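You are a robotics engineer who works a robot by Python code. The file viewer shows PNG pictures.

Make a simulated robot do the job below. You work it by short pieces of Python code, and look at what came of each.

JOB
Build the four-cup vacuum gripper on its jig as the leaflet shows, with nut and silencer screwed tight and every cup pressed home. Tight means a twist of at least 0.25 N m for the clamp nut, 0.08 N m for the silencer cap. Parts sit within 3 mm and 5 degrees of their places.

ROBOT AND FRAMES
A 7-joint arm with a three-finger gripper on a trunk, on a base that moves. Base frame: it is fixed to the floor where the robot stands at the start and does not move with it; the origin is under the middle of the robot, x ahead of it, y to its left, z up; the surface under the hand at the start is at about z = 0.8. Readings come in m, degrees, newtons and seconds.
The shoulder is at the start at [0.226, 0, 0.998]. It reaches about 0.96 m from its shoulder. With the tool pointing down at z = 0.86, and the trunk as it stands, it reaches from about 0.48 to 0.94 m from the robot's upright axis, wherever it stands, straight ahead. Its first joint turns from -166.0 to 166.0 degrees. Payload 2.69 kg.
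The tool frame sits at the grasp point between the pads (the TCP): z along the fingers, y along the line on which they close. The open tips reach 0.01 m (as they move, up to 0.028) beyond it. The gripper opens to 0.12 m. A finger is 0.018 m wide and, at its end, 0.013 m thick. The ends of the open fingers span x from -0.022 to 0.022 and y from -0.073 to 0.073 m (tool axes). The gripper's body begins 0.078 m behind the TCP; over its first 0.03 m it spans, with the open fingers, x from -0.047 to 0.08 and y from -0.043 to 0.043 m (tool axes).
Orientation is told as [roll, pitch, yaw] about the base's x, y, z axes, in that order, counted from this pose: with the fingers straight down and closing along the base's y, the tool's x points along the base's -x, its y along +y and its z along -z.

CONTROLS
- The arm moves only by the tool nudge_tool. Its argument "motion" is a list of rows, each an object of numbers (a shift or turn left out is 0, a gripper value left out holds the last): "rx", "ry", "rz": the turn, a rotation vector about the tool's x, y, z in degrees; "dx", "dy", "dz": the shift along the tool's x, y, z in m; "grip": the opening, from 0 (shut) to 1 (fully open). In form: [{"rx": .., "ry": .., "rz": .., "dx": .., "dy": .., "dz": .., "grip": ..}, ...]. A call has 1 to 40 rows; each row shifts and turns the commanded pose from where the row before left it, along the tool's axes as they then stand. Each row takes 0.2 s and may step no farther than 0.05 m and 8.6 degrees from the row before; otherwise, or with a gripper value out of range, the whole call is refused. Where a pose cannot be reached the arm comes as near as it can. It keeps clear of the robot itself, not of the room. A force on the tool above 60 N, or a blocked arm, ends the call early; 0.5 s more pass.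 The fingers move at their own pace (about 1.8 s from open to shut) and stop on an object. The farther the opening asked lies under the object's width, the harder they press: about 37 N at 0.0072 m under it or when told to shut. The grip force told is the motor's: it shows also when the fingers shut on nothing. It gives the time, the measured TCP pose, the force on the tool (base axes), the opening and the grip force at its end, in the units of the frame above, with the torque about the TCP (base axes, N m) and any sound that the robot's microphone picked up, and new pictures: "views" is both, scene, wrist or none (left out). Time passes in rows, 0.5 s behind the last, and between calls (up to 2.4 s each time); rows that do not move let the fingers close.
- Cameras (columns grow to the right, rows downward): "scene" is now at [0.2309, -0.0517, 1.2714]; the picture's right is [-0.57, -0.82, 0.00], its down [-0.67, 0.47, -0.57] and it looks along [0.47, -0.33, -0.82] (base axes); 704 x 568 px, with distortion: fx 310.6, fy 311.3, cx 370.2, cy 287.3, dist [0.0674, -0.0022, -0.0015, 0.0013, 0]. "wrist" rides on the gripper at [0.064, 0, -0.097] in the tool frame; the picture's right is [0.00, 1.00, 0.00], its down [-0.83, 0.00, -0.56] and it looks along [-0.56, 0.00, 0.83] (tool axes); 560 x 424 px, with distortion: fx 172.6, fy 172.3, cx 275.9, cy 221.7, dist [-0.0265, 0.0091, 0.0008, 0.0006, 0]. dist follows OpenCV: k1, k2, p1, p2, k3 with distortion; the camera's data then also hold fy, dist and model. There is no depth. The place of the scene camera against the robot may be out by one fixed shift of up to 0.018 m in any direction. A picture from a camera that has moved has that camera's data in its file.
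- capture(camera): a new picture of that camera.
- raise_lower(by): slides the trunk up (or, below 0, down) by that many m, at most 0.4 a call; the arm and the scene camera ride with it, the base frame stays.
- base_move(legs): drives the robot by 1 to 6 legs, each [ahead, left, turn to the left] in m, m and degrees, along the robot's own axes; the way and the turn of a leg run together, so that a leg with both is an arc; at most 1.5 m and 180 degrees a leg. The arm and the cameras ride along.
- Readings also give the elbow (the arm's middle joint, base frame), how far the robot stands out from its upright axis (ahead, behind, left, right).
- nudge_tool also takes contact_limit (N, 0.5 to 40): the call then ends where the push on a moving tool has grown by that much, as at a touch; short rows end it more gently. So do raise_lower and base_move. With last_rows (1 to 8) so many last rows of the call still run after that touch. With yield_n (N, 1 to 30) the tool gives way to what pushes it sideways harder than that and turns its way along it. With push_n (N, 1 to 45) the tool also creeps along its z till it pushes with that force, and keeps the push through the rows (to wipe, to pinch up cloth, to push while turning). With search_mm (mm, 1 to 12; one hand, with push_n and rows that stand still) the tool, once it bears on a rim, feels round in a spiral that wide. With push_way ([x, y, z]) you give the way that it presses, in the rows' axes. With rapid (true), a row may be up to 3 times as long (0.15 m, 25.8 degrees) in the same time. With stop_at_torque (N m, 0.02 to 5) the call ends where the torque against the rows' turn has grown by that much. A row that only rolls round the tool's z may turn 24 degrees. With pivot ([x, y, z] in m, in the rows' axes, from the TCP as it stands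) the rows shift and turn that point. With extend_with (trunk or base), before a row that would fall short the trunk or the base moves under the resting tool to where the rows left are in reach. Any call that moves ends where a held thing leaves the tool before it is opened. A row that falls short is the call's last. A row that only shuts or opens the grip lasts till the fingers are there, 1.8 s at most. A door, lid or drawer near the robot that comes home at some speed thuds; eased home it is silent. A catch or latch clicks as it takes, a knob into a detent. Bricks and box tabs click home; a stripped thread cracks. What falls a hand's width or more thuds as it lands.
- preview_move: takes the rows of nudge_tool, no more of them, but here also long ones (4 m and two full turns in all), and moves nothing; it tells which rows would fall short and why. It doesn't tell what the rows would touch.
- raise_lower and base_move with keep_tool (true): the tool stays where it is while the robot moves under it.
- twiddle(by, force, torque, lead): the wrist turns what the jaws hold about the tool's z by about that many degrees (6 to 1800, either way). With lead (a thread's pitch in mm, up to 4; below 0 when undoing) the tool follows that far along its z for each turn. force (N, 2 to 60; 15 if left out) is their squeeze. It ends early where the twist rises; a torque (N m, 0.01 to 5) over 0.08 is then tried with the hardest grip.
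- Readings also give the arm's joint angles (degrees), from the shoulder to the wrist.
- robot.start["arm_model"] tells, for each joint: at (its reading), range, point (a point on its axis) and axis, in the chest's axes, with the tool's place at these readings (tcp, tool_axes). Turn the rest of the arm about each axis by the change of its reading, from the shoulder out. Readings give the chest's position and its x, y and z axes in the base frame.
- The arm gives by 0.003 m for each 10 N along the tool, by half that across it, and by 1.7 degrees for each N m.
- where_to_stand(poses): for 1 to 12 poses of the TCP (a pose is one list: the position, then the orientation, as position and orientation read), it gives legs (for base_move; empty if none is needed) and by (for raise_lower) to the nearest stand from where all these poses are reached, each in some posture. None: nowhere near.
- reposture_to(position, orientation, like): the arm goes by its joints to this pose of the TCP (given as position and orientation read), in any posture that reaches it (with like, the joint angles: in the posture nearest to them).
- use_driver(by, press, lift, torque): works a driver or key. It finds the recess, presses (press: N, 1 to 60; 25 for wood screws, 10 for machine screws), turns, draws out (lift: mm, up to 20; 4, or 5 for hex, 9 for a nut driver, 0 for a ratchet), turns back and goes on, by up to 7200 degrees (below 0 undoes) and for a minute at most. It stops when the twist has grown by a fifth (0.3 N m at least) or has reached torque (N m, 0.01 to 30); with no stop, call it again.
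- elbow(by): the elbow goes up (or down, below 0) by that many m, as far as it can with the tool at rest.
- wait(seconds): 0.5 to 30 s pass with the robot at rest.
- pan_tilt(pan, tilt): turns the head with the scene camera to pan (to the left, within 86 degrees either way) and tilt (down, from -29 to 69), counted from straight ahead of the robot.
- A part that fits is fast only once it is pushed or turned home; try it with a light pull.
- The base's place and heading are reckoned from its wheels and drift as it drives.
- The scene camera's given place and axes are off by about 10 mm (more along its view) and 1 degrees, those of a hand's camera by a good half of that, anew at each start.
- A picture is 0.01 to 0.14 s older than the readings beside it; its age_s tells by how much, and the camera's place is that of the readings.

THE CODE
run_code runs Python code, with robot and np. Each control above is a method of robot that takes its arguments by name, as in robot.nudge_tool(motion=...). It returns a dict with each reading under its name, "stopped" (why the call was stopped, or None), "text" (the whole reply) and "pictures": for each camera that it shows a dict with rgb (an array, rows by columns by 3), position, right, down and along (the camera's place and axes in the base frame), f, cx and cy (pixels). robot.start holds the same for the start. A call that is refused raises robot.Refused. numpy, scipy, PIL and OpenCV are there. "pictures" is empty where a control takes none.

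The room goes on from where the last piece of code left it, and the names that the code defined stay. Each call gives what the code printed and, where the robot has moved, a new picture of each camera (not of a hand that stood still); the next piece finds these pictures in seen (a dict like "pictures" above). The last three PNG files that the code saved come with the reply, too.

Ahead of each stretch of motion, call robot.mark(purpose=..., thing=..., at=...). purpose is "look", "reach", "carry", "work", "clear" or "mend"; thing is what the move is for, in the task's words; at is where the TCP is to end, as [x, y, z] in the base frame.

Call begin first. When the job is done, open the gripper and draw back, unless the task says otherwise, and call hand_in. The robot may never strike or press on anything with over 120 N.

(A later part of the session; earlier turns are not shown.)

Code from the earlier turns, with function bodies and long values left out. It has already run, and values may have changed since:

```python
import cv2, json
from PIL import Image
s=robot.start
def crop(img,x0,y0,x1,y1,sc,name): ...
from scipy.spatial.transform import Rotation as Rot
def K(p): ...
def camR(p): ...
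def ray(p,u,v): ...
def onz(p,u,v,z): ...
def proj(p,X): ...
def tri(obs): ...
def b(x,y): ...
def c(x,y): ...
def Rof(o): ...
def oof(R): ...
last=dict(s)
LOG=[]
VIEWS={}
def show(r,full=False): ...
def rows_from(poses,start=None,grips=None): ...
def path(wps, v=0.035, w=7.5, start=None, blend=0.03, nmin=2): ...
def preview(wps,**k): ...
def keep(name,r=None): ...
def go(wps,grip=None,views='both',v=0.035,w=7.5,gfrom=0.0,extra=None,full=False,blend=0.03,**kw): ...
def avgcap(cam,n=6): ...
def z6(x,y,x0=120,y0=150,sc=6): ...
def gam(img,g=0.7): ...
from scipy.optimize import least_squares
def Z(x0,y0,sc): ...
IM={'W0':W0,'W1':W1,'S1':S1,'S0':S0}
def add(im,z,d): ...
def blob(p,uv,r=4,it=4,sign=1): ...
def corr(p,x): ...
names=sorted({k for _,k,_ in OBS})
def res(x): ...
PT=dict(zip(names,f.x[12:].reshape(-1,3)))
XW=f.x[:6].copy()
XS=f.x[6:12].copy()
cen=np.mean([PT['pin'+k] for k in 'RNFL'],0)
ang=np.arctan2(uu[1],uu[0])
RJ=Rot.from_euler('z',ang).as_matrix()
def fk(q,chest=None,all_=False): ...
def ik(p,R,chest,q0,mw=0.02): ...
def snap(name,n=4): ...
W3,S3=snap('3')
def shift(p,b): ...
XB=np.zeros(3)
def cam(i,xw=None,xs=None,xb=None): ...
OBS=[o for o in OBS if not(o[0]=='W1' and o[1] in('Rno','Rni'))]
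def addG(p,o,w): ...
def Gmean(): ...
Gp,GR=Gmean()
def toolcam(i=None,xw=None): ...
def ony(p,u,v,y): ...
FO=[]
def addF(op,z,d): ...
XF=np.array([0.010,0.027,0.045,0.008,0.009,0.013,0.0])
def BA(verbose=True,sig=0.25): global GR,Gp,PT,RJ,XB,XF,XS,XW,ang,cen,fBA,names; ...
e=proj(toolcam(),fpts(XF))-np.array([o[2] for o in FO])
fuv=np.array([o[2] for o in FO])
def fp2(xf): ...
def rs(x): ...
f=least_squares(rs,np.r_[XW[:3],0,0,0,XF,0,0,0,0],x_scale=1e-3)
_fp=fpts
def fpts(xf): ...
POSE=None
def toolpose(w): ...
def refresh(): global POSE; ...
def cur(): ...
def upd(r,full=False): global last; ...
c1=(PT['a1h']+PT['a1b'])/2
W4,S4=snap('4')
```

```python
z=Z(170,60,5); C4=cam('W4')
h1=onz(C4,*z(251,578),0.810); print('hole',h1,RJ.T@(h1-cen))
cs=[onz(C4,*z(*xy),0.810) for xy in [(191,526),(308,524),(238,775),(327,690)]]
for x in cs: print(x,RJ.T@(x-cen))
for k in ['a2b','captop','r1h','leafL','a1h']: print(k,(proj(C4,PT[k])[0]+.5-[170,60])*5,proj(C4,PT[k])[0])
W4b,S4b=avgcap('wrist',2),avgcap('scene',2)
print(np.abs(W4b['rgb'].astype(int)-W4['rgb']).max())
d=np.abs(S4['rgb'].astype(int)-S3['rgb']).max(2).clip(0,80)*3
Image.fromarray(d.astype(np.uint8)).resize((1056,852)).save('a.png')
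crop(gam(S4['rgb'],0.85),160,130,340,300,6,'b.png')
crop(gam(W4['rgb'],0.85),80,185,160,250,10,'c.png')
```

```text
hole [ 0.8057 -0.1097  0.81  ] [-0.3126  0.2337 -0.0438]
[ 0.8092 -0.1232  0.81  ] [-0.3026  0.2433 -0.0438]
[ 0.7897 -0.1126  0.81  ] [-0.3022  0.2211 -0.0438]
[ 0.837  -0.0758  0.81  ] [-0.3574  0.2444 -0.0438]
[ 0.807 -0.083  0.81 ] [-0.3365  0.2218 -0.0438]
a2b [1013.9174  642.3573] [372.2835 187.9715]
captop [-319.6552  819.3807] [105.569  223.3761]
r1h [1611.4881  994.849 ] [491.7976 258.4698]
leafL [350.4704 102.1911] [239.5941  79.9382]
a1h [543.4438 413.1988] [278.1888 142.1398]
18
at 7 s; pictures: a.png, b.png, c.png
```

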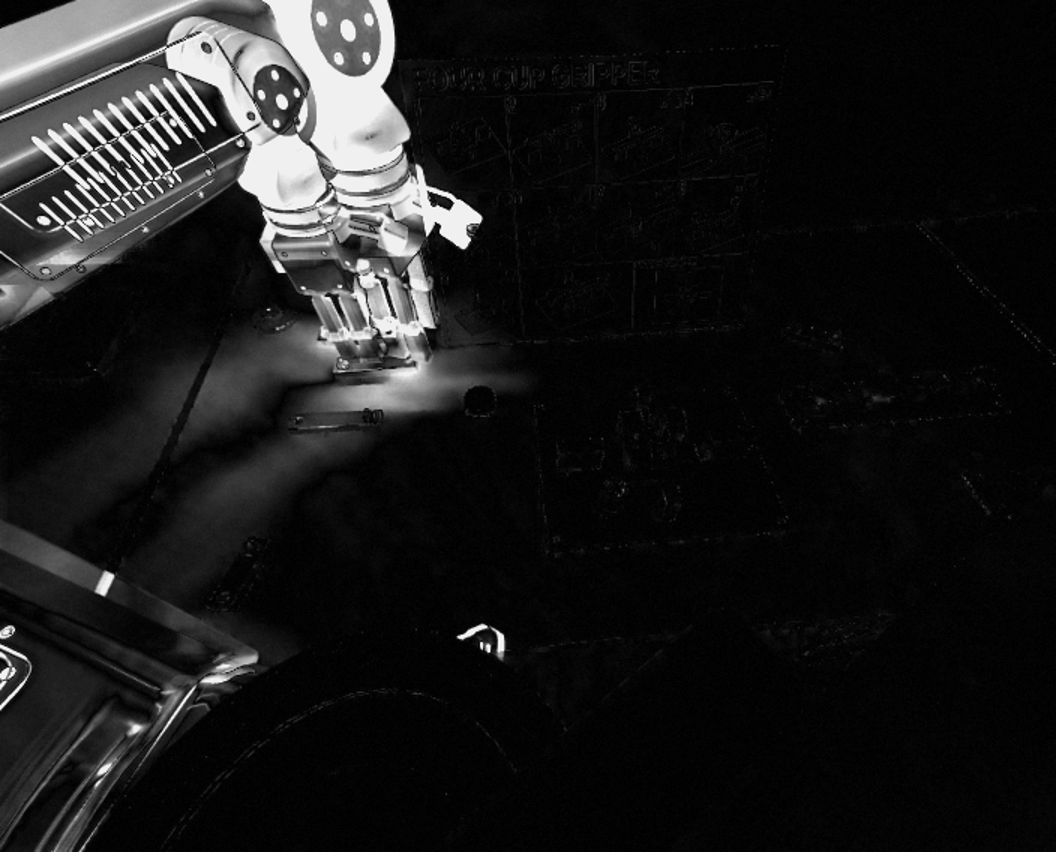

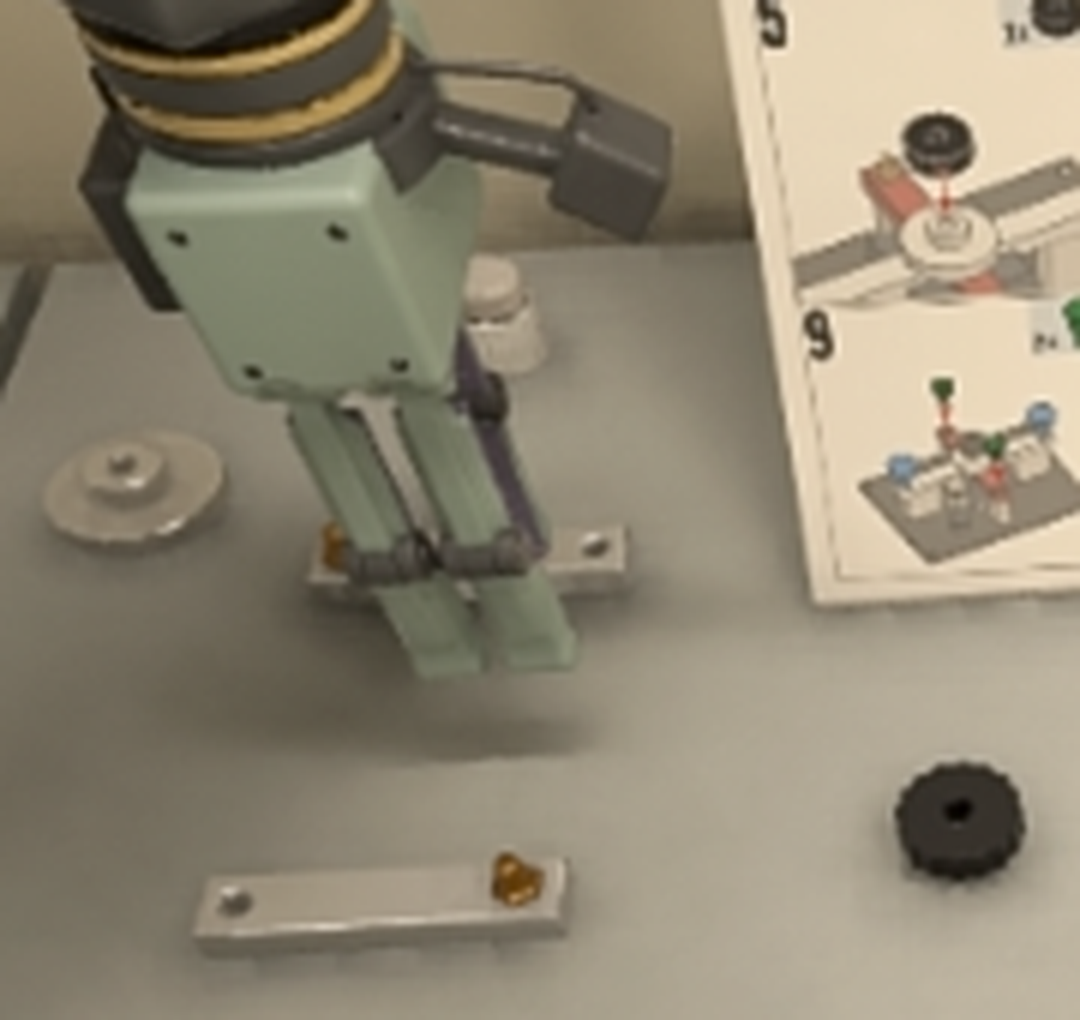

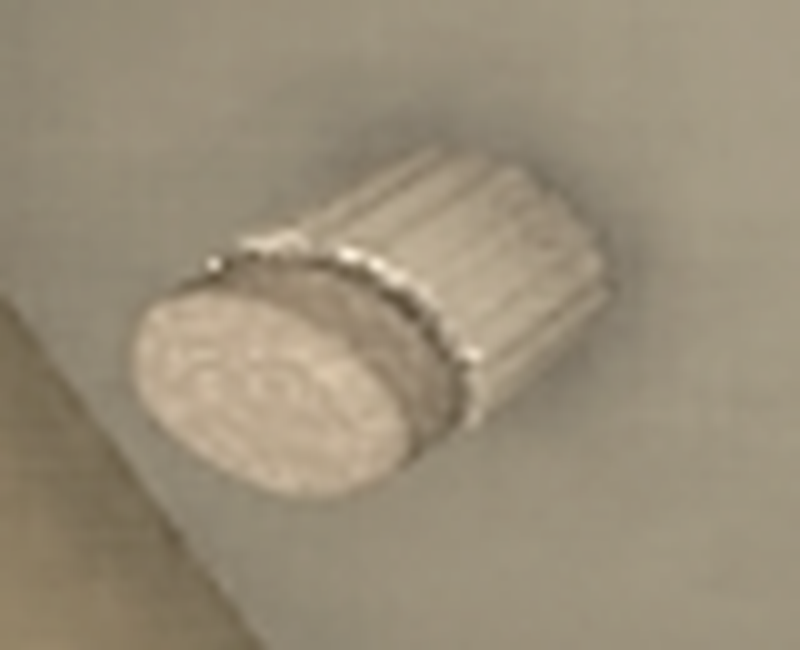

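```python
for n,V in VIEWS.items():
    p,R=toolpose(V['pics']['wrist']);print(n,p,np.round(oof(R),2),V['p'],V['o'],V['chest'])
add('W4',Z(170,60,5),dict(a2b=(1018,641),leafL=(350,105),a1h2=(251,578)))
add('W4',Z(80,185,10),dict(captop=(272,392)))
add('S4',Z(160,130,6),dict(a1h2=(595,545),washh=(122,464),nut=(958,810),a2h=(234,902),a2b=(510,865),leafL=(814,604)))
def darkblob(p,uv,r=4): return blob(p,uv,r,sign=-1)
OBS.append(('W4','r1h',darkblob(W4,(492,258.5),4)))
BA(['a1h2','a2h','a2b','captop','r1h'])
```

```text
start [ 0.2676 -0.3246  1.0737] [-0.03 -0.01  0.01] [ 0.2678 -0.3253  1.0733] [0. 0. 0.] [0.1262, -0.0006, 0.9975]
v1 [ 0.4702 -0.2348  0.9857] [ 0.06  0.28 14.66] [ 0.4701 -0.2339  0.9861] [ 0.   0.3 14.7] [0.1261, -0.0001, 0.9975]
2 [ 0.529  -0.1946  0.9861] [-0.01  0.2  14.6 ] [ 0.529  -0.1952  0.9864] [ 0.   0.2 14.6] [0.1868, 0.0399, 0.996]
3 [ 0.675  -0.1155  0.924 ] [ 0.28  0.12 41.84] [ 0.6746 -0.1153  0.9236] [ 0.3  0.1 41.8] [0.1869, 0.04, 0.9963]
4 [ 0.7608 -0.0722  0.8691] [-0.55  0.43 61.34] [ 0.7614 -0.0715  0.8695] [-0.5  0.3 61.3] [0.1869, 0.04, 0.9963]
XW [-0.766   2.113  -7.7206] [ 0.0636 -0.357   0.5289] sd [0.1765 0.6202 1.0684] [0.0579 0.0577 0.0831] 
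XS [ 7.4213 10.4758  9.2357] [0.3862 0.717  0.0563] XB [ 0.142   0.6009 -0.623 ] 
XF [ 9.826  28.4418 46.2662  8.7279  8.5104 13.1171  0.3046] frms 0.45461135068592995 cam in tool [  65.7884   -1.8917 -104.3717]
  W0 35 rms 0.24 mean [-0.01  0.01] []
  W1 32 rms 0.22 mean [-0.03 -0.  ] []
  S1 42 rms 0.18 mean [-0.04  0.  ] []
  S0 1 rms 0.14 mean [-0.01 -0.19] []
  W2 24 rms 0.16 mean [-0.04 -0.03] []
  W3 7 rms 0.26 mean [0.24 0.09] []
  S3 40 rms 0.17 mean [0.03 0.03] []
  W4 5 rms 0.26 mean [-0.1   0.11] []
  S4 6 rms 0.16 mean [-0.01 -0.08] []
[ 0.4492 -0.2685  0.8539] -119.20516024965559
a1h2 [ 0.8051 -0.1099  0.8113] [-312.1  233.3   11.3]
a2b [ 0.6822 -0.0326  0.8224] [-319.5   88.3   22.4]
a2h [0.7233 0.0362 0.8107] [-399.7   90.6   10.7]
captop [ 0.9313 -0.1297  0.831 ] [-356.3  353.1   31. ]
r1h [0.5609 0.1519 0.8107] [-421.4 -107.6   10.7]
at 7 s; pictures: none, as the robot has not moved
```

```python
robot.mark(purpose='reach',thing='first long white arm',at=[0.8253,-0.0754,0.832])
r=go([([0.812,-0.075,0.862],60),([0.8253,-0.0754,0.852],59.7)],views='none',v=0.03)
W5,S5=snap('5')
crop(gam(W5['rgb'],0.85),200,90,360,270,7,'a.png')
```

```text
t 8.8 F [-0.9, 0.5, 0.4] T [-0.03, -0.01, -0.02] open 0.0391 gf 0.0 stop None q [-33.1, 98.8, 85.5, 89.6, 81.5, 95.2, 63.2]
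    {"joints allow a turn about the tool's z of": [110.0, -240.0]}
   pose [ 0.8255 -0.0743  0.8532] [ 0.43 -0.62 59.68]
at 9 s; pictures: scene, wrist, a.png
```

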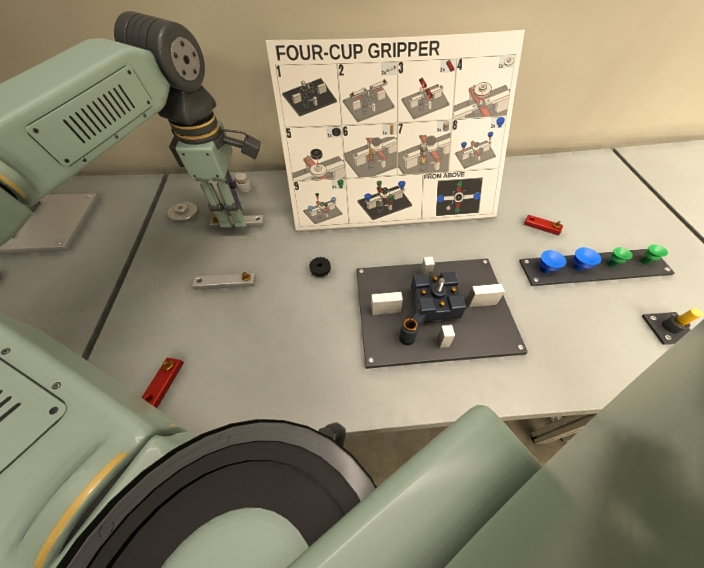

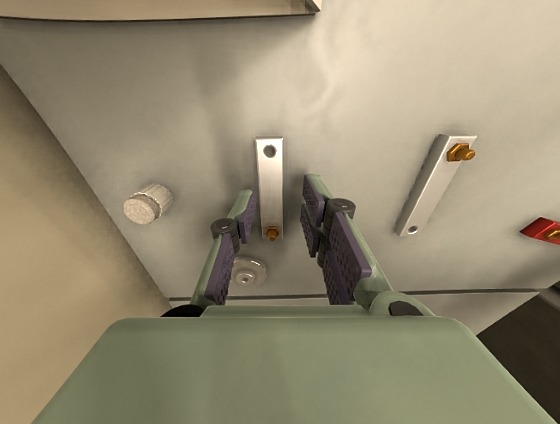

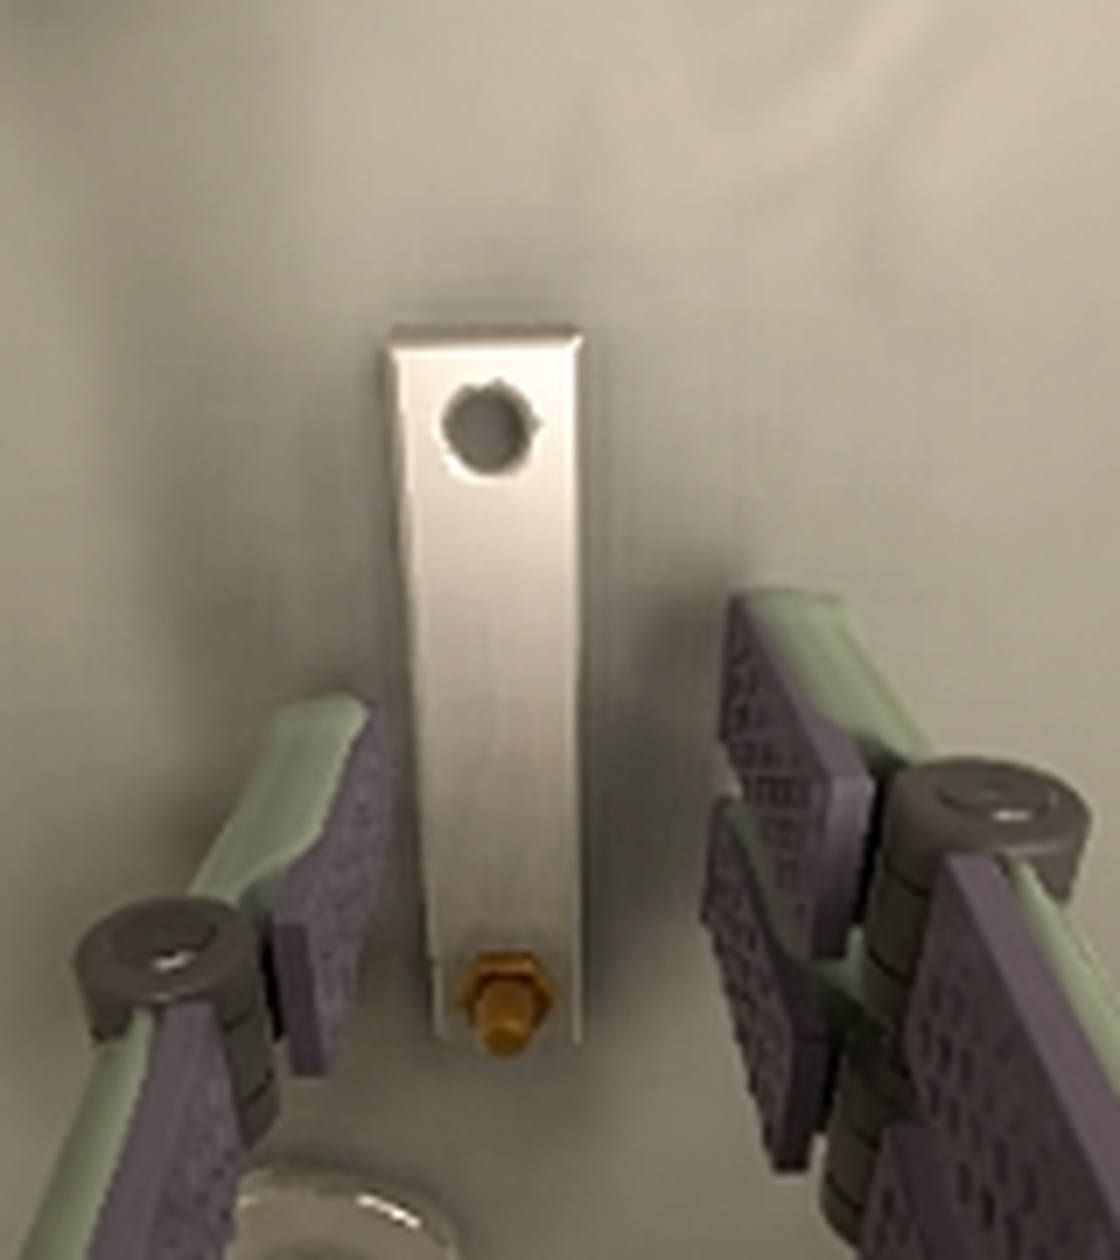

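```python
def comp(A,B): return (A[0]+A[1]@B[0],A[1]@B[1])
def inv(A): return (-A[1].T@A[0],A[1].T)
def PO(p,o): return (np.array(p,float),Rof([0,0,o] if np.isscalar(o) else o))
M={n:toolpose(V['pics']['wrist']) for n,V in VIEWS.items()}
def jac(q):
    p,R=fk(q);J=[]
    for j in range(7):
        d=np.array(q,float);d[j]+=0.01;p2,R2=fk(d);J.append(np.r_[(p2-p)*1e3,Rot.from_matrix(R2@R.T).as_rotvec(degrees=True)]/0.01)
    return np.array(J).T
def err(Mp,C): return np.r_[(Mp[0]-C[0])*1e3,Rot.from_matrix(Mp[1]@C[1].T).as_rotvec(degrees=True)]
C=comp(M['start'],comp(inv(PO([0.2678,-0.3253,1.0733],0)),PO([0.47,-0.235,0.985],15)));print('v1',err(M['v1'],C))
for mode in('persist','reset'):
    C2=comp(M['2'],comp(inv(M['v1']),C)) if mode=='persist' else M['2']
    C3=comp(C2,comp(inv(PO([0.529,-0.1952,0.9864],[0,0.2,14.6])),PO([0.675,-0.115,0.925],42)))
    C4=comp(C3,comp(inv(M['3']),PO([c1[0],c1[1],0.868],61)))
    C5=comp(C4,comp(inv(M['4']),PO([0.8253,-0.0754,0.852],59.7)))
    print(mode,err(M['3'],C3),err(M['4'],C4),err(M['5'],C5),sep='\n  '); print(C5[0],oof(C5[1]))
z=Z(200,90,7);C=cam('W5');
for k,xy in dict(hole=(489,428),c1=(386,335),c2=(586,335),c3=(436,1040),c4=(584,1040),hex=(506,995)).items():
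    X=onz(C,*z(*xy),0.811); print(k,X,np.round(POSE[1].T@(X-POSE[0])*1e3,1))
crop(gam(W5['rgb'],0.85),110,170,280,300,7,'a.png');crop(gam(W5['rgb'],0.85),385,120,495,250,8,'b.png')
```

```text
v1 [ 0.2893 -0.3582  0.1805  0.0273  0.3056 -0.3525]
persist
  [ 0.3174 -2.2606 -1.3227  0.1766  0.5947 -0.5081]
  [-0.1153 -2.2119 -0.918  -0.4397  0.3144 -0.1788]
  [-0.0509 -1.4149 -0.0272  0.3155  0.3776 -0.1945]
[ 0.8255 -0.0729  0.8532] [-0.0505 -0.5382 59.879 ]
reset
  [-0.1427 -1.0338 -0.7662  0.1489  0.289  -0.1557]
  [-0.5452 -0.4816  0.0767 -0.4674  0.0106  0.1752]
  [-0.3703  0.7035  1.3121  0.2879  0.0714  0.1575]
[ 0.8258 -0.075   0.8519] [ 0.2273 -0.4085 59.524 ]
hole [ 0.8131 -0.1091  0.811 ] [36.8 -7.2 41.8]
c1 [ 0.8177 -0.1232  0.811 ] [ 46.7 -18.3  41.6]
c2 [ 0.7988 -0.1119  0.811 ] [46.4  3.7 41.7]
c3 [ 0.8683 -0.0362  0.811 ] [-54.  -18.   42.7]
c4 [ 0.8484 -0.0242  0.811 ] [-54.3   5.1  42.9]
hex [ 0.8542 -0.0381  0.811 ] [-45.3  -6.9  42.7]
at 9 s; pictures: a.png, b.png
```

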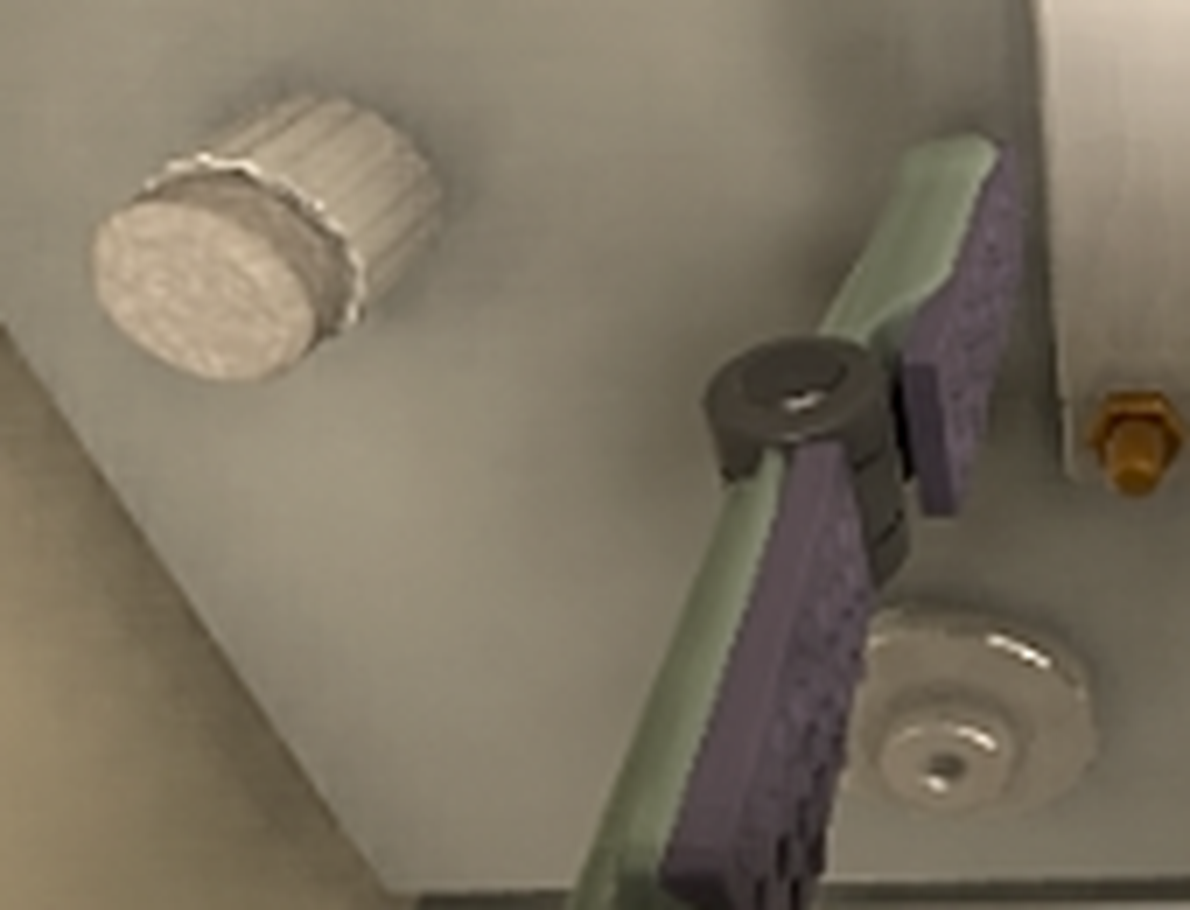

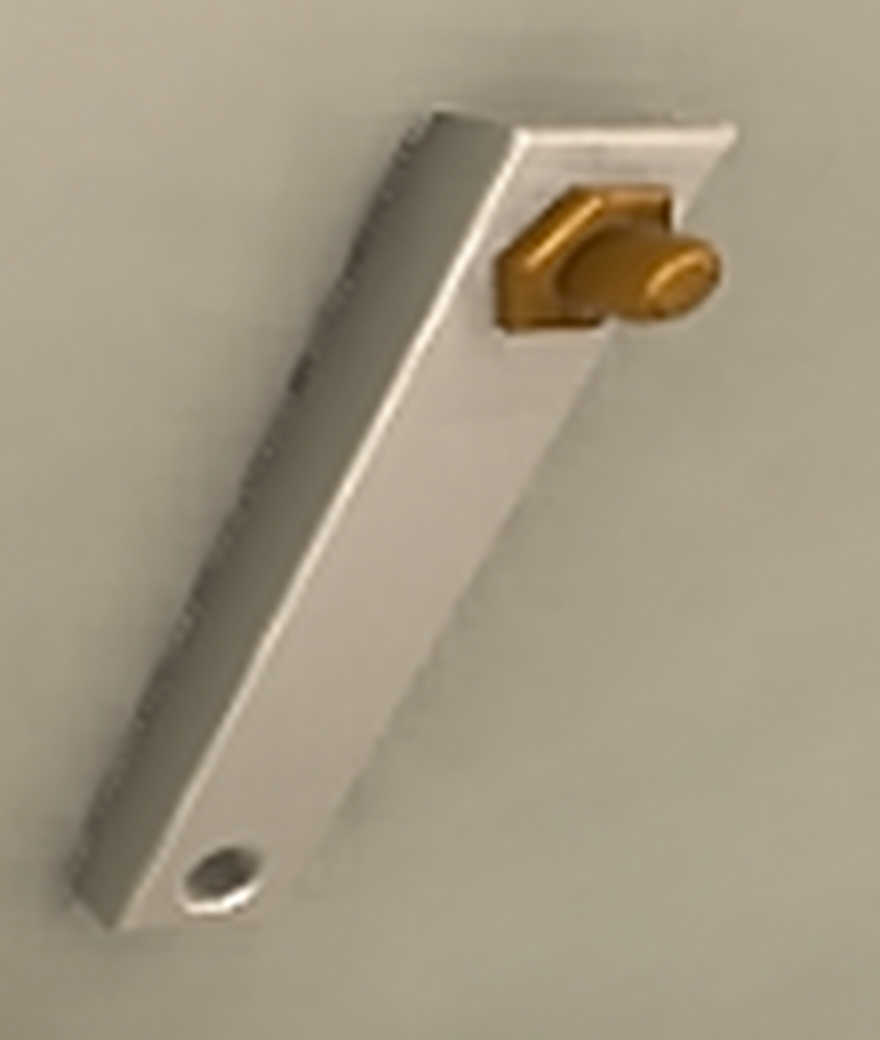

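```python
r=upd(robot.wait(seconds=1.0))
W6,S6=snap('6')
def eccshift(a,b,box):
    x0,y0,x1,y1=box;ga=cv2.cvtColor(a['rgb'],cv2.COLOR_RGB2GRAY).astype(np.float32)[y0:y1,x0:x1];gb=cv2.cvtColor(b['rgb'],cv2.COLOR_RGB2GRAY).astype(np.float32)[y0:y1,x0:x1]
    cc,wm=cv2.findTransformECC(ga,gb,np.eye(2,3,dtype=np.float32),cv2.MOTION_TRANSLATION);return cc,wm[:,2]
print(eccshift(W5,W6,(250,130,290,175)),eccshift(W5,W6,(425,128,485,175)))
```

```text
t 9.8 F [0.3, -0.7, 0.4] T [0.0, -0.02, 0.01] open 0.0391 gf 0.1 stop None q [-33.2, 98.8, 85.5, 89.8, 81.6, 95.2, 63.1]
    {'mean force': [0.04, 0.03, -0.05]}
   pose [ 0.8254 -0.0742  0.8531] [ 0.36 -0.66 59.72]
(0.9951171615254601, array([-0.219 , -0.1106], dtype=float32)) (0.9459950629154044, array([0.3941, 0.3447], dtype=float32))
at 10 s; pictures: scene, wrist
```

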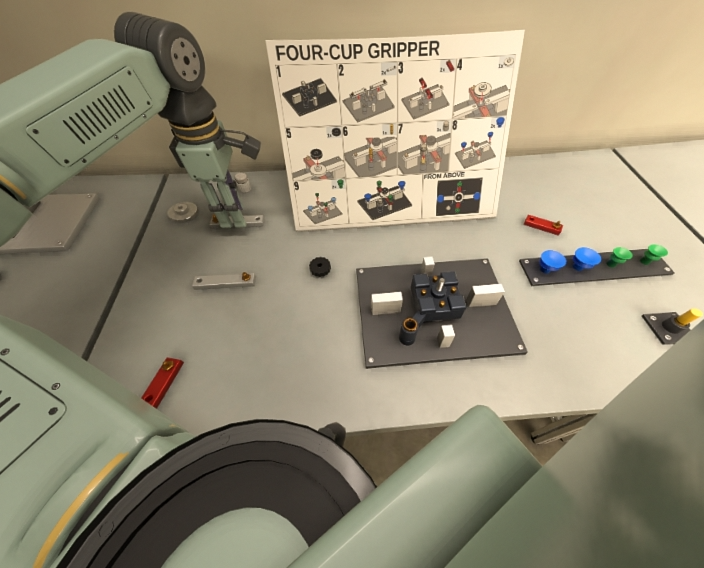

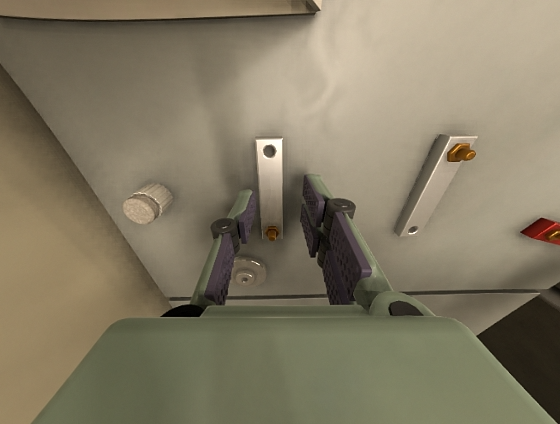

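```python
OBS=[o for o in OBS if o[1]!='a1h2']
add('W5',Z(110,170,7),dict(captop=(204,290),washh=(943,770)));add('W5',Z(385,120,8),dict(a2h=(222,878),a2b=(680,283)))
BA(['a2h','a2b','captop','washh'])
refresh()
CMD=PO([0.8256,-0.0746,0.8525],[0.27,-0.5,59.6])
def mix(A,B,a):
    return (A[0]+a*(B[0]-A[0]),A[1]@Rot.from_rotvec(a*Rot.from_matrix(A[1].T@B[1]).as_rotvec()).as_matrix())
def apply_rows(C,rows):
    p,R=C
    for w in rows:
        p=p+R@np.array([w.get(k,0) for k in('dx','dy','dz')]);R=R@Rot.from_rotvec([w.get(k,0) for k in('rx','ry','rz')],degrees=True).as_matrix()
    return p,R
ERRS=[]
def run(rows,views='none',full=False,alpha=0.25,**kw):
    global CMD
    r=upd(robot.nudge_tool(motion=rows,views=views,**kw),full)
    if r['stopped'] or 'push_n' in kw or 'yield_n' in kw: CMD=POSE
    else:
        CMD=apply_rows(CMD,rows); e=err(POSE,CMD); ERRS.append(e); print('   meas-cmd',np.round(e,2)); CMD=mix(CMD,POSE,alpha)
    return r
def go(wps,grip=None,v=0.035,w=7.5,gfrom=0.0,extra=None,blend=0.03,trust=0.0,pre=None,**kw):
    st=mix(CMD,POSE,trust)
    if pre: st=apply_rows(st,pre)
    ps=path(wps,v=v,w=w,blend=blend,start=st); gr=[None]*len(ps)
    if grip is not None: gr[min(int(gfrom*len(ps)),len(ps)-1)]=grip
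    return run((pre or [])+rows_from(ps,start=st,grips=gr)+(extra or []),**kw)
C=cam('W6');z=Z(200,90,7);h=onz(cam('W5'),*z(489,428),0.811);print(h)
g=h+0.040*np.array([np.cos(np.radians(60.1)),np.sin(np.radians(60.1)),0])
robot.mark(purpose='reach',thing='first long white arm',at=[float(g[0]),float(g[1]),0.832])
r=go([([g[0],g[1],0.844],60.1),([g[0],g[1],0.832],60.1)],v=0.008,blend=0.004,contact_limit=6)
if not r['stopped']:
    r=run([{'grip':0.10},{}])
W7,S7=snap('7')
crop(gam(W7['rgb'],0.85),200,80,360,280,6,'a.png')
```

```text
XW [-0.9996  1.9563 -7.8011] [-0.0494 -0.3483  0.4354] sd [0.1711 0.5788 1.0176] [0.0527 0.0543 0.0748] 
XS [ 8.1157 10.3806  9.2701] [0.4389 0.6349 0.0133] XB [ 0.2348  0.5656 -0.6529] 
XF [ 9.5165 28.0139 46.1769  8.721   8.5805 13.1138  0.2777] frms 0.4966457298995822 cam in tool [  65.8553   -1.8431 -104.5236]
  W0 35 rms 0.25 mean [-0.04 -0.01] []
  W1 32 rms 0.22 mean [-0.02  0.02] []
  S1 42 rms 0.18 mean [-0.04  0.02] []
  S0 1 rms 0.14 mean [ 0.04 -0.19] []
  W2 24 rms 0.16 mean [-0.03 -0.03] []
  W3 7 rms 0.36 mean [0.38 0.18] []
  S3 40 rms 0.16 mean [0.02 0.02] []
  W4 4 rms 0.39 mean [0.   0.38] [('r1h', [-0.2, 1.0])]
  S4 5 rms 0.19 mean [-0.02 -0.11] []
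  W5 4 rms 0.45 mean [-0.1  -0.53] [('a2b', [-0.1, -1.1])]
[ 0.4497 -0.2687  0.8543] -119.15164873030062
a2b [ 0.6825 -0.0326  0.8229] [-319.6   88.3   22.9]
a2h [0.7233 0.0363 0.8114] [-399.7   90.4   11.4]
captop [ 0.93   -0.1292  0.8326] [-355.9  351.5   32.6]
washh [0.9227 0.0058 0.8168] [-470.2  279.3   16.8]
[ 0.8134 -0.1091  0.811 ]
t 11.3 F [-0.8, -0.8, -0.9] T [-0.04, 0.01, 0.01] open 0.0391 gf 0.1 stop None q [-32.9, 97.1, 86.9, 88.9, 83.1, 93.2, 63.5]
    {"joints allow a turn about the tool's z of": [100.0, -240.0]}
   pose [ 0.8345 -0.0754  0.8309] [-0.08 -0.1  60.13]
   meas-cmd [ 1.16 -0.89 -1.15  0.04 -0.12  0.03]
t 12.5 F [0.0, -0.2, -0.2] T [-0.01, 0.01, 0.04] open 0.0221 gf 34.0 stop None q [-32.9, 97.1, 86.9, 88.9, 83.1, 93.2, 63.5]
    {'mean force': [-0.2, -0.05, 0.01], "joints allow a turn about the tool's z of": [100.0, -240.0]}
   pose [ 0.8345 -0.0754  0.8308] [-0.09 -0.08 60.13]
   meas-cmd [ 0.87 -0.71 -0.88  0.01 -0.09  0.02]
at 13 s; pictures: scene, wrist, a.png
```

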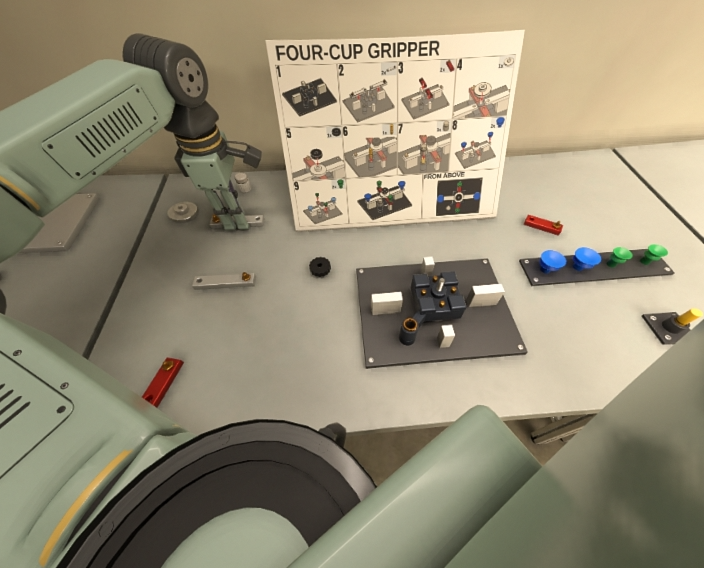

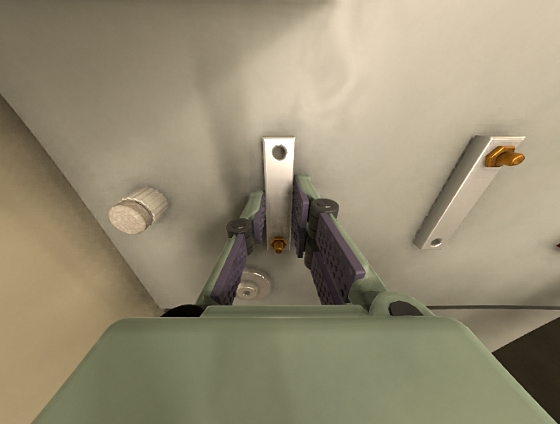

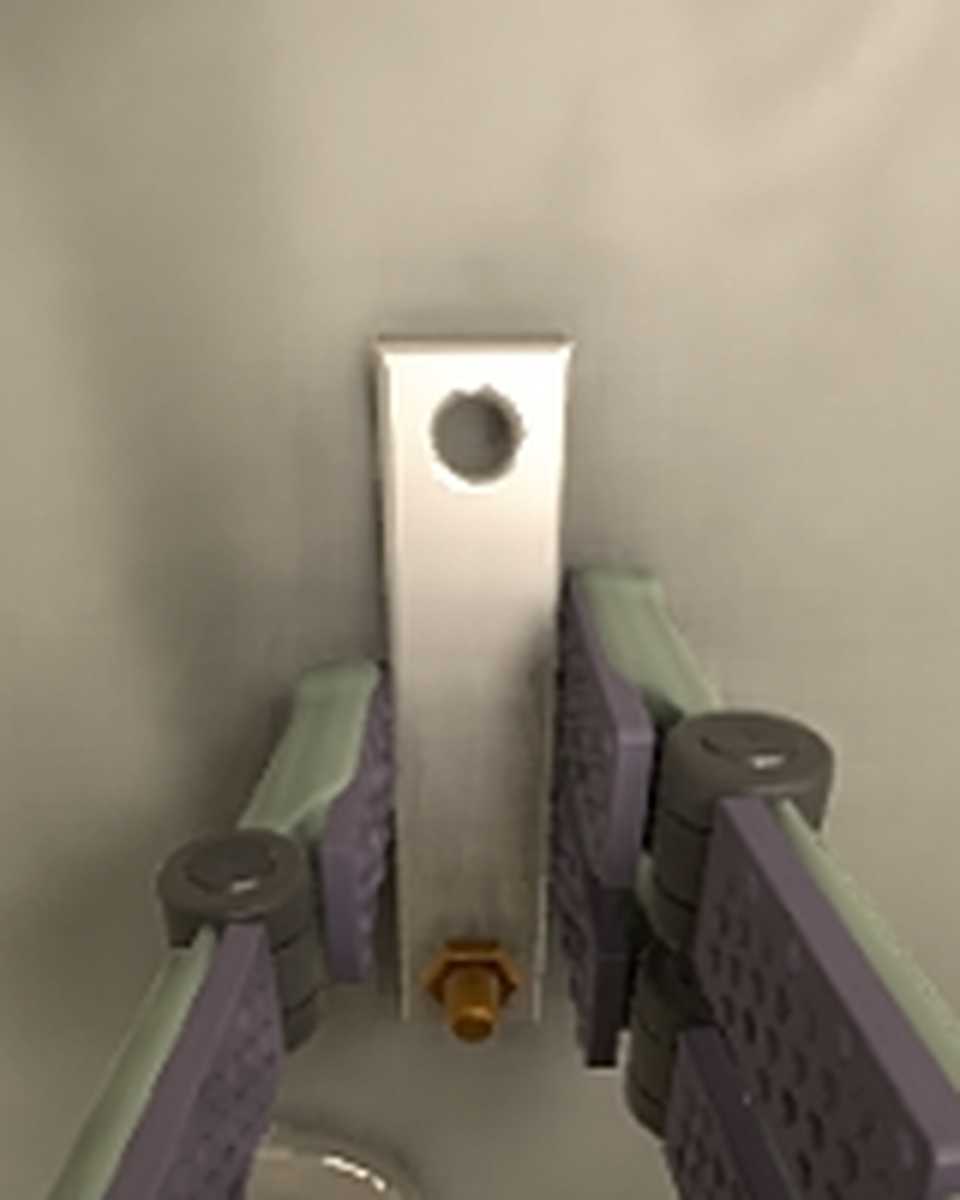

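```python
def J(x,y,z): return np.r_[cen[:2],0]+RJ@np.array([x,y,0])*1e-3+[0,0,z]
def Jinv(P): q=RJ.T@(np.array(P)-np.r_[cen[:2],0]); return np.round(np.r_[q[:2]*1e3,q[2]*1e3],1)
def tl(P,pose=None): p,R=pose or POSE; return R.T@(np.array(P)-p)
z=Z(200,80,6);C=cam('W7')
for k,xy in dict(hole=(477,436),c1=(375,338),c2=(575,338),c3=(402,1020),c4=(541,1020),hex=(472,978)).items():
    X=onz(C,*z(*xy),0.8112); print(k,np.round(tl(X)*1e3,1))
HT=tl(onz(C,*z(477,436),0.8112)); yawJ=np.degrees(ang)+180
Rt=Rof([0,0,yawJ]); tgt=J(-24.2,0,0)-Rt@np.r_[HT[:2],0]; print(tgt,yawJ)
robot.mark(purpose='carry',thing='first long white arm',at=[float(tgt[0]),float(tgt[1]),0.878])
p0=CMD[0]
r=go([([p0[0],p0[1],0.850],60.1),(J(-340,185,0.890),60.3),(J(-170,35,0.915),yawJ),([tgt[0],tgt[1],0.898],yawJ)],v=0.035,blend=0.02,extra=[{}])
W8,S8=snap('8')
crop(gam(W8['rgb'],0.85),180,0,380,200,6,'a.png')
```

```text
hole [40.   0.1 19.6]
c1 [ 50.2 -11.1  19.6]
c2 [50.1 10.7 19.5]
c3 [-50.1 -11.6  19.7]
c4 [-50.2  10.9  19.7]
hex [-41.2  -0.3  19.7]
[ 0.481  -0.2127  0.    ] 60.84835126969938
t 16.0 F [0.0, 0.5, -0.2] T [0.0, -0.01, 0.0] open 0.0221 gf 33.6 stop None q [-20.5, 110.0, 72.5, 134.1, 63.6, 87.9, 2.9]
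    {"joints allow a turn about the tool's z of": [180.0, -180.0]}
   pose [ 0.4805 -0.212   0.898 ] [ 0.09  0.08 60.81]
   meas-cmd [-0.54  0.73 -0.04 -0.02  0.12 -0.04]
at 16 s; pictures: scene, wrist, a.png
```

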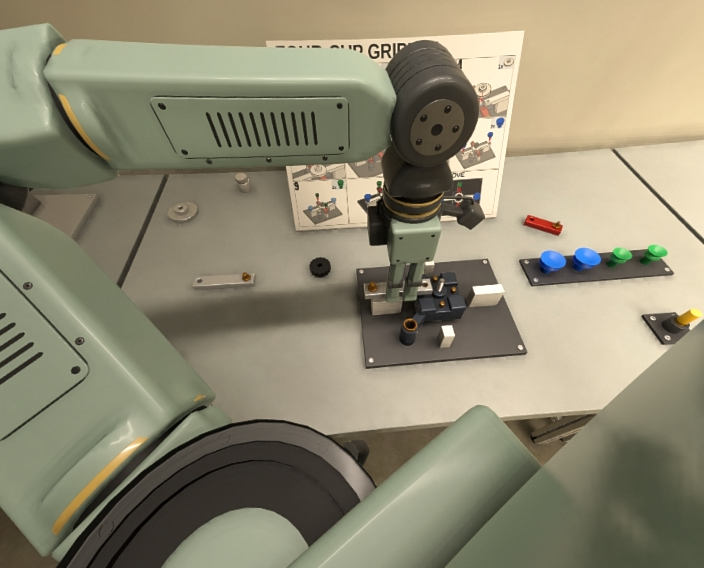

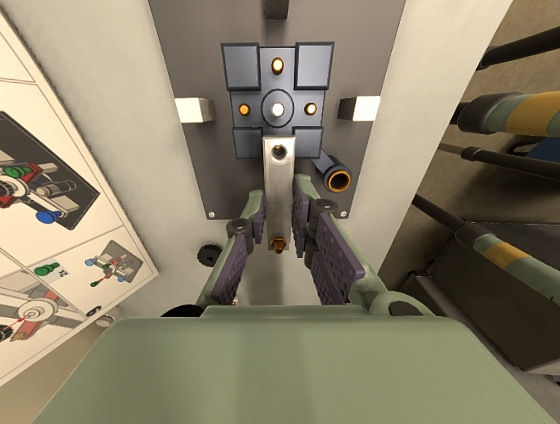

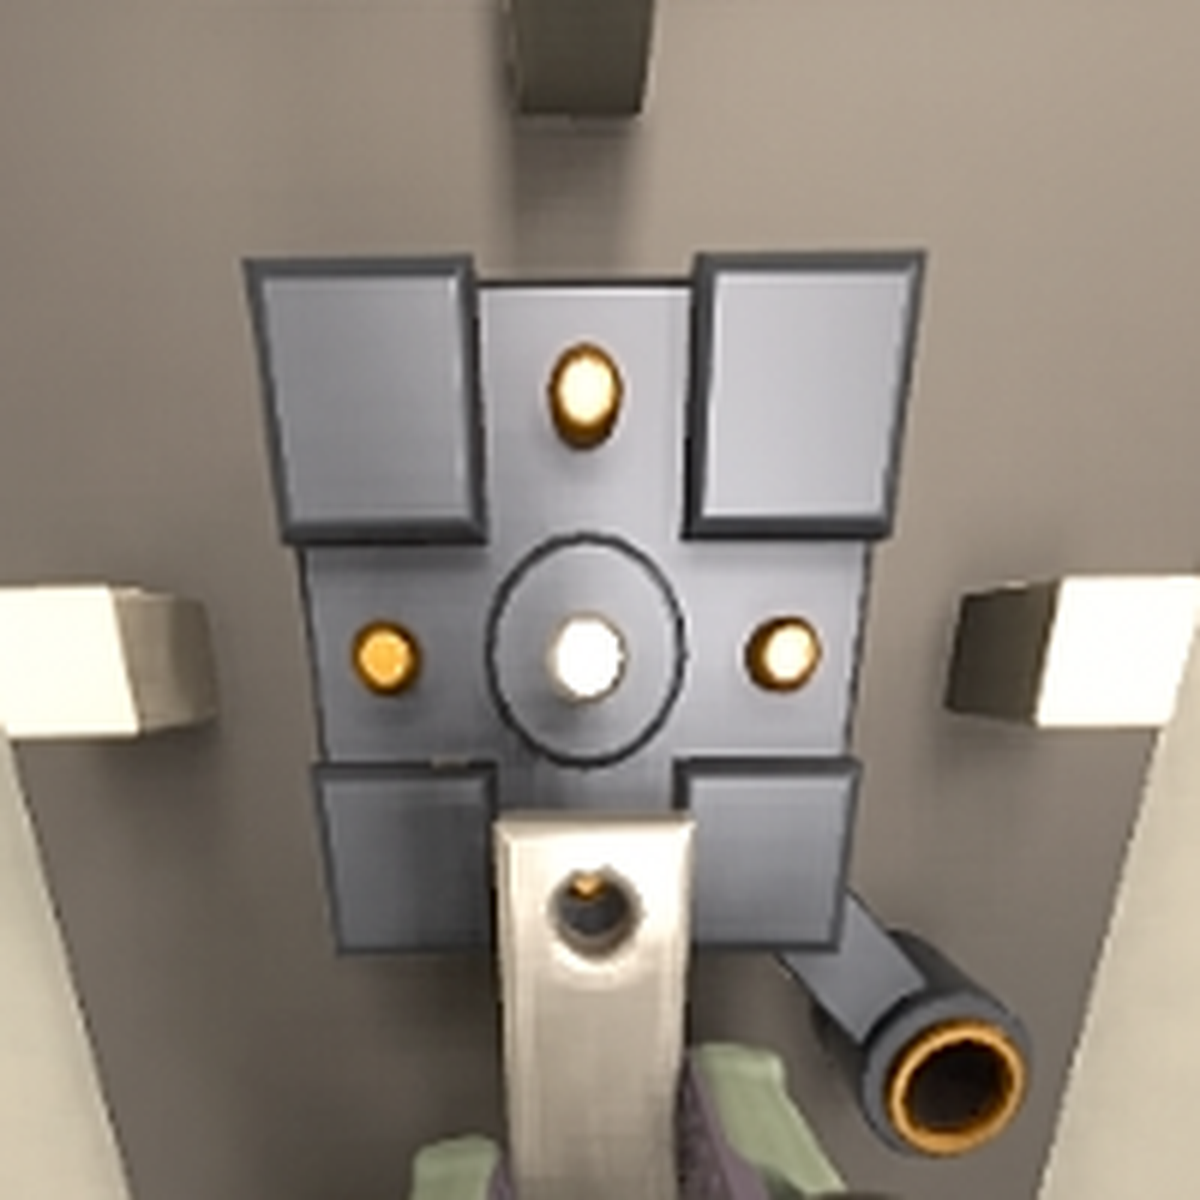

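```python
add('W8',Z(180,0,6),dict(pinR=(586,386),pinN=(789,653),pinF=(381,657),stud=(586,656),port=(957,1087),Fri=(107,587),Fli=(138,735),Nri=(1060,577),Nli=(1037,724)))
for k in('sFL','sNL'): OBS.append(('W8',k,blob(W8,proj(cam('W8'),PT[k])[0],5)))
OBS.append(('W8','leafL',np.array([160.,274.])))if False else None
OBS=[o for o in OBS if o[0]!='W5']
add('W6',Z(110,170,7),dict(captop=(202,289),washh=(942,769)));add('W6',Z(385,120,8),dict(a2h=(224,880),a2b=(683,286)))
print({k:np.round(proj(cam('W8'),PT[k])[0]-uv,1) for i,k,uv in OBS if i=='W8'})
BA(['pinR','pinN','pinF','pinL','stud','port','Fri','Fli','Nri','Nli','Lfi','sFL','a2h'])
refresh();C=cam('W8');z=Z(180,0,6)
print('blocks');
for xy in [(243,258),(472,254),(490,543),(283,545),(695,253),(927,249),(890,540),(682,541),(311,763),(494,760),(676,760),(861,759),(838,950),(336,953)]: print(xy,Jinv(onz(C,*z(*xy),0.852)))
T=toolcam()
def ontz(u,v,zz):
    o,d=ray(toolcam(),u,v); return o+d*(zz-o[2])/d[2]
HT=ontz(*z(596,912),0.0196);print('hole tool',HT,Jinv(POSE[0]+POSE[1]@HT))
for xy in [(495,818),(696,818)]: X=ontz(*z(*xy),0.0196);print(X,Jinv(POSE[0]+POSE[1]@X))
print(eccshift(W7,W8,(266,140,292,165)))
```

```text
{'pinR': array([0.6, 2.3]), 'pinN': array([-0.4,  1.4]), 'pinF': array([1., 1.]), 'stud': array([0.8, 1.3]), 'port': array([-0.5,  1.1]), 'Fri': array([1.4, 1.6]), 'Fli': array([0.8, 1.1]), 'Nri': array([0.4, 2.1]), 'Nli': array([-0.1,  1.7]), 'sFL': array([0.1, 0.1]), 'sNL': array([-0.3,  0.3])}
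XW [-0.4141  2.1811 -7.5953] [ 0.0122 -0.5019  0.236 ] sd [0.172  0.5798 0.947 ] [0.0458 0.0505 0.0556] 
XS [ 7.8586 12.5765  8.9467] [ 0.6541  0.6866 -0.1359] XB [ 0.035   0.1709 -0.3859] 
XF [ 9.5515 27.8333 46.083   8.6686  8.538  13.0553  0.0334] frms 0.6536583024082243 cam in tool [  65.4525   -1.7526 -104.3538]
  W0 35 rms 0.25 mean [-0.06  0.05] [('Nri', [-1.0, -0.2])]
  W1 32 rms 0.27 mean [-0.03 -0.01] [('Fri', [-0.8, -0.2]), ('leafL', [0.0, 0.9])]
  S1 42 rms 0.19 mean [-0.05  0.  ] []
  S0 1 rms 0.27 mean [-0.06 -0.38] []
  W2 24 rms 0.22 mean [-0.08 -0.09] []
  W3 7 rms 0.39 mean [0.43 0.13] []
  S3 40 rms 0.15 mean [0.04 0.02] []
  W4 4 rms 0.35 mean [0.02 0.33] [('r1h', [-0.1, 0.9])]
  S4 5 rms 0.19 mean [ 0.02 -0.09] []
  W6 4 rms 0.49 mean [-0.14 -0.56] [('a2b', [-0.2, -1.2])]
  W8 11 rms 0.32 mean [-0.14  0.14] []
[ 0.4498 -0.2695  0.8534] -119.01227982897372
Fli [ 0.5053 -0.2907  0.8465] [-8.4 58.8 46.5]
Fri [ 0.4973 -0.3046  0.8472] [ 7.6 58.6 47.2]
Lfi [ 0.4848 -0.2221  0.8475] [-58.4   7.6  47.5]
Nli [ 0.4026 -0.2339  0.848 ] [ -8.3 -58.6  48. ]
Nri [ 0.3952 -0.2478  0.847 ] [  7.6 -58.3  47. ]
a2h [0.7229 0.0366 0.8103] [-400.1   90.4   10.3]
pinF [ 0.4713 -0.2813  0.8535] [-0.1 24.5 53.5]
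pinL [ 0.4616 -0.2484  0.8532] [-24.2   0.1  53.2]
pinN [ 0.4286 -0.2575  0.8534] [ -0.2 -24.4  53.4]
pinR [ 0.4377 -0.2907  0.8535] [24.4 -0.3 53.5]
port [ 0.4283 -0.1942  0.8531] [-55.4 -55.3  53.1]
sFL [ 0.5816 -0.2101  0.8091] [-115.8   86.5    9.1]
stud [ 0.4497 -0.2693  0.8813] [-0.1 -0.2 81.3]
blocks
(243, 258) [ 35.4  35.5 852. ]
(472, 254) [ 35.5  11.6 852. ]
(490, 543) [ 11.1  10.9 852. ]
(283, 545) [ 11.2  35.2 852. ]
(695, 253) [ 35.3 -11.7 852. ]
(927, 249) [ 35.5 -35.7 852. ]
(890, 540) [ 11.1 -35.7 852. ]
(682, 541) [ 11.1 -11.5 852. ]
(311, 763) [-11.6  35.2 852. ]
(494, 760) [-11.5  11.6 852. ]
(676, 760) [-11.6 -11.8 852. ]
(861, 759) [-11.6 -35.5 852. ]
(838, 950) [-35.4 -35.6 852. ]
(336, 953) [-35.4  35.1 852. ]
hole tool [ 0.0402 -0.0004  0.0196] [-24.8  -1.3 878.5]
[ 0.05   -0.0115  0.0196] [-15.    9.7 878.5]
[0.0499 0.0103 0.0196] [-15.1 -12.1 878.6]
(0.9468564242255104, array([-0.2526, -0.0499], dtype=float32))
at 16 s; pictures: none, as the robot has not moved
```

```python
yawJ=np.degrees(ang)+180
def tcp_for(Pw,Pt,o,z):
    R=Rof([0,0,o] if np.isscalar(o) else o); t=np.array(Pw)-R@np.array(Pt); t[2]=z; return t
t=tcp_for(J(-24.4,0,0),HT,yawJ,0.8855)
r=go([(t,yawJ)],v=0.006,trust=0.6,extra=[{}])
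W9,S9=snap('9',2)
print('hole',Jinv(POSE[0]+POSE[1]@HT))
crop(gam(W9['rgb'],0.85),215,60,345,190,8,'a.png')
```

```text
t 17.5 F [-2.2, -2.5, 1.1] T [-0.12, 0.1, 0.0] open 0.0221 gf 34.6 stop None q [-20.3, 109.3, 74.2, 134.7, 65.4, 86.7, 2.8]
    {"joints allow a turn about the tool's z of": [180.0, -180.0]}
   pose [ 0.4799 -0.2131  0.8873] [ 0.06  0.44 60.81]
   meas-cmd [-1.35  0.09  1.85 -0.36  0.32 -0.18]
hole [-23.6  -0.7 868. ]
at 18 s; pictures: scene, wrist, a.png
```

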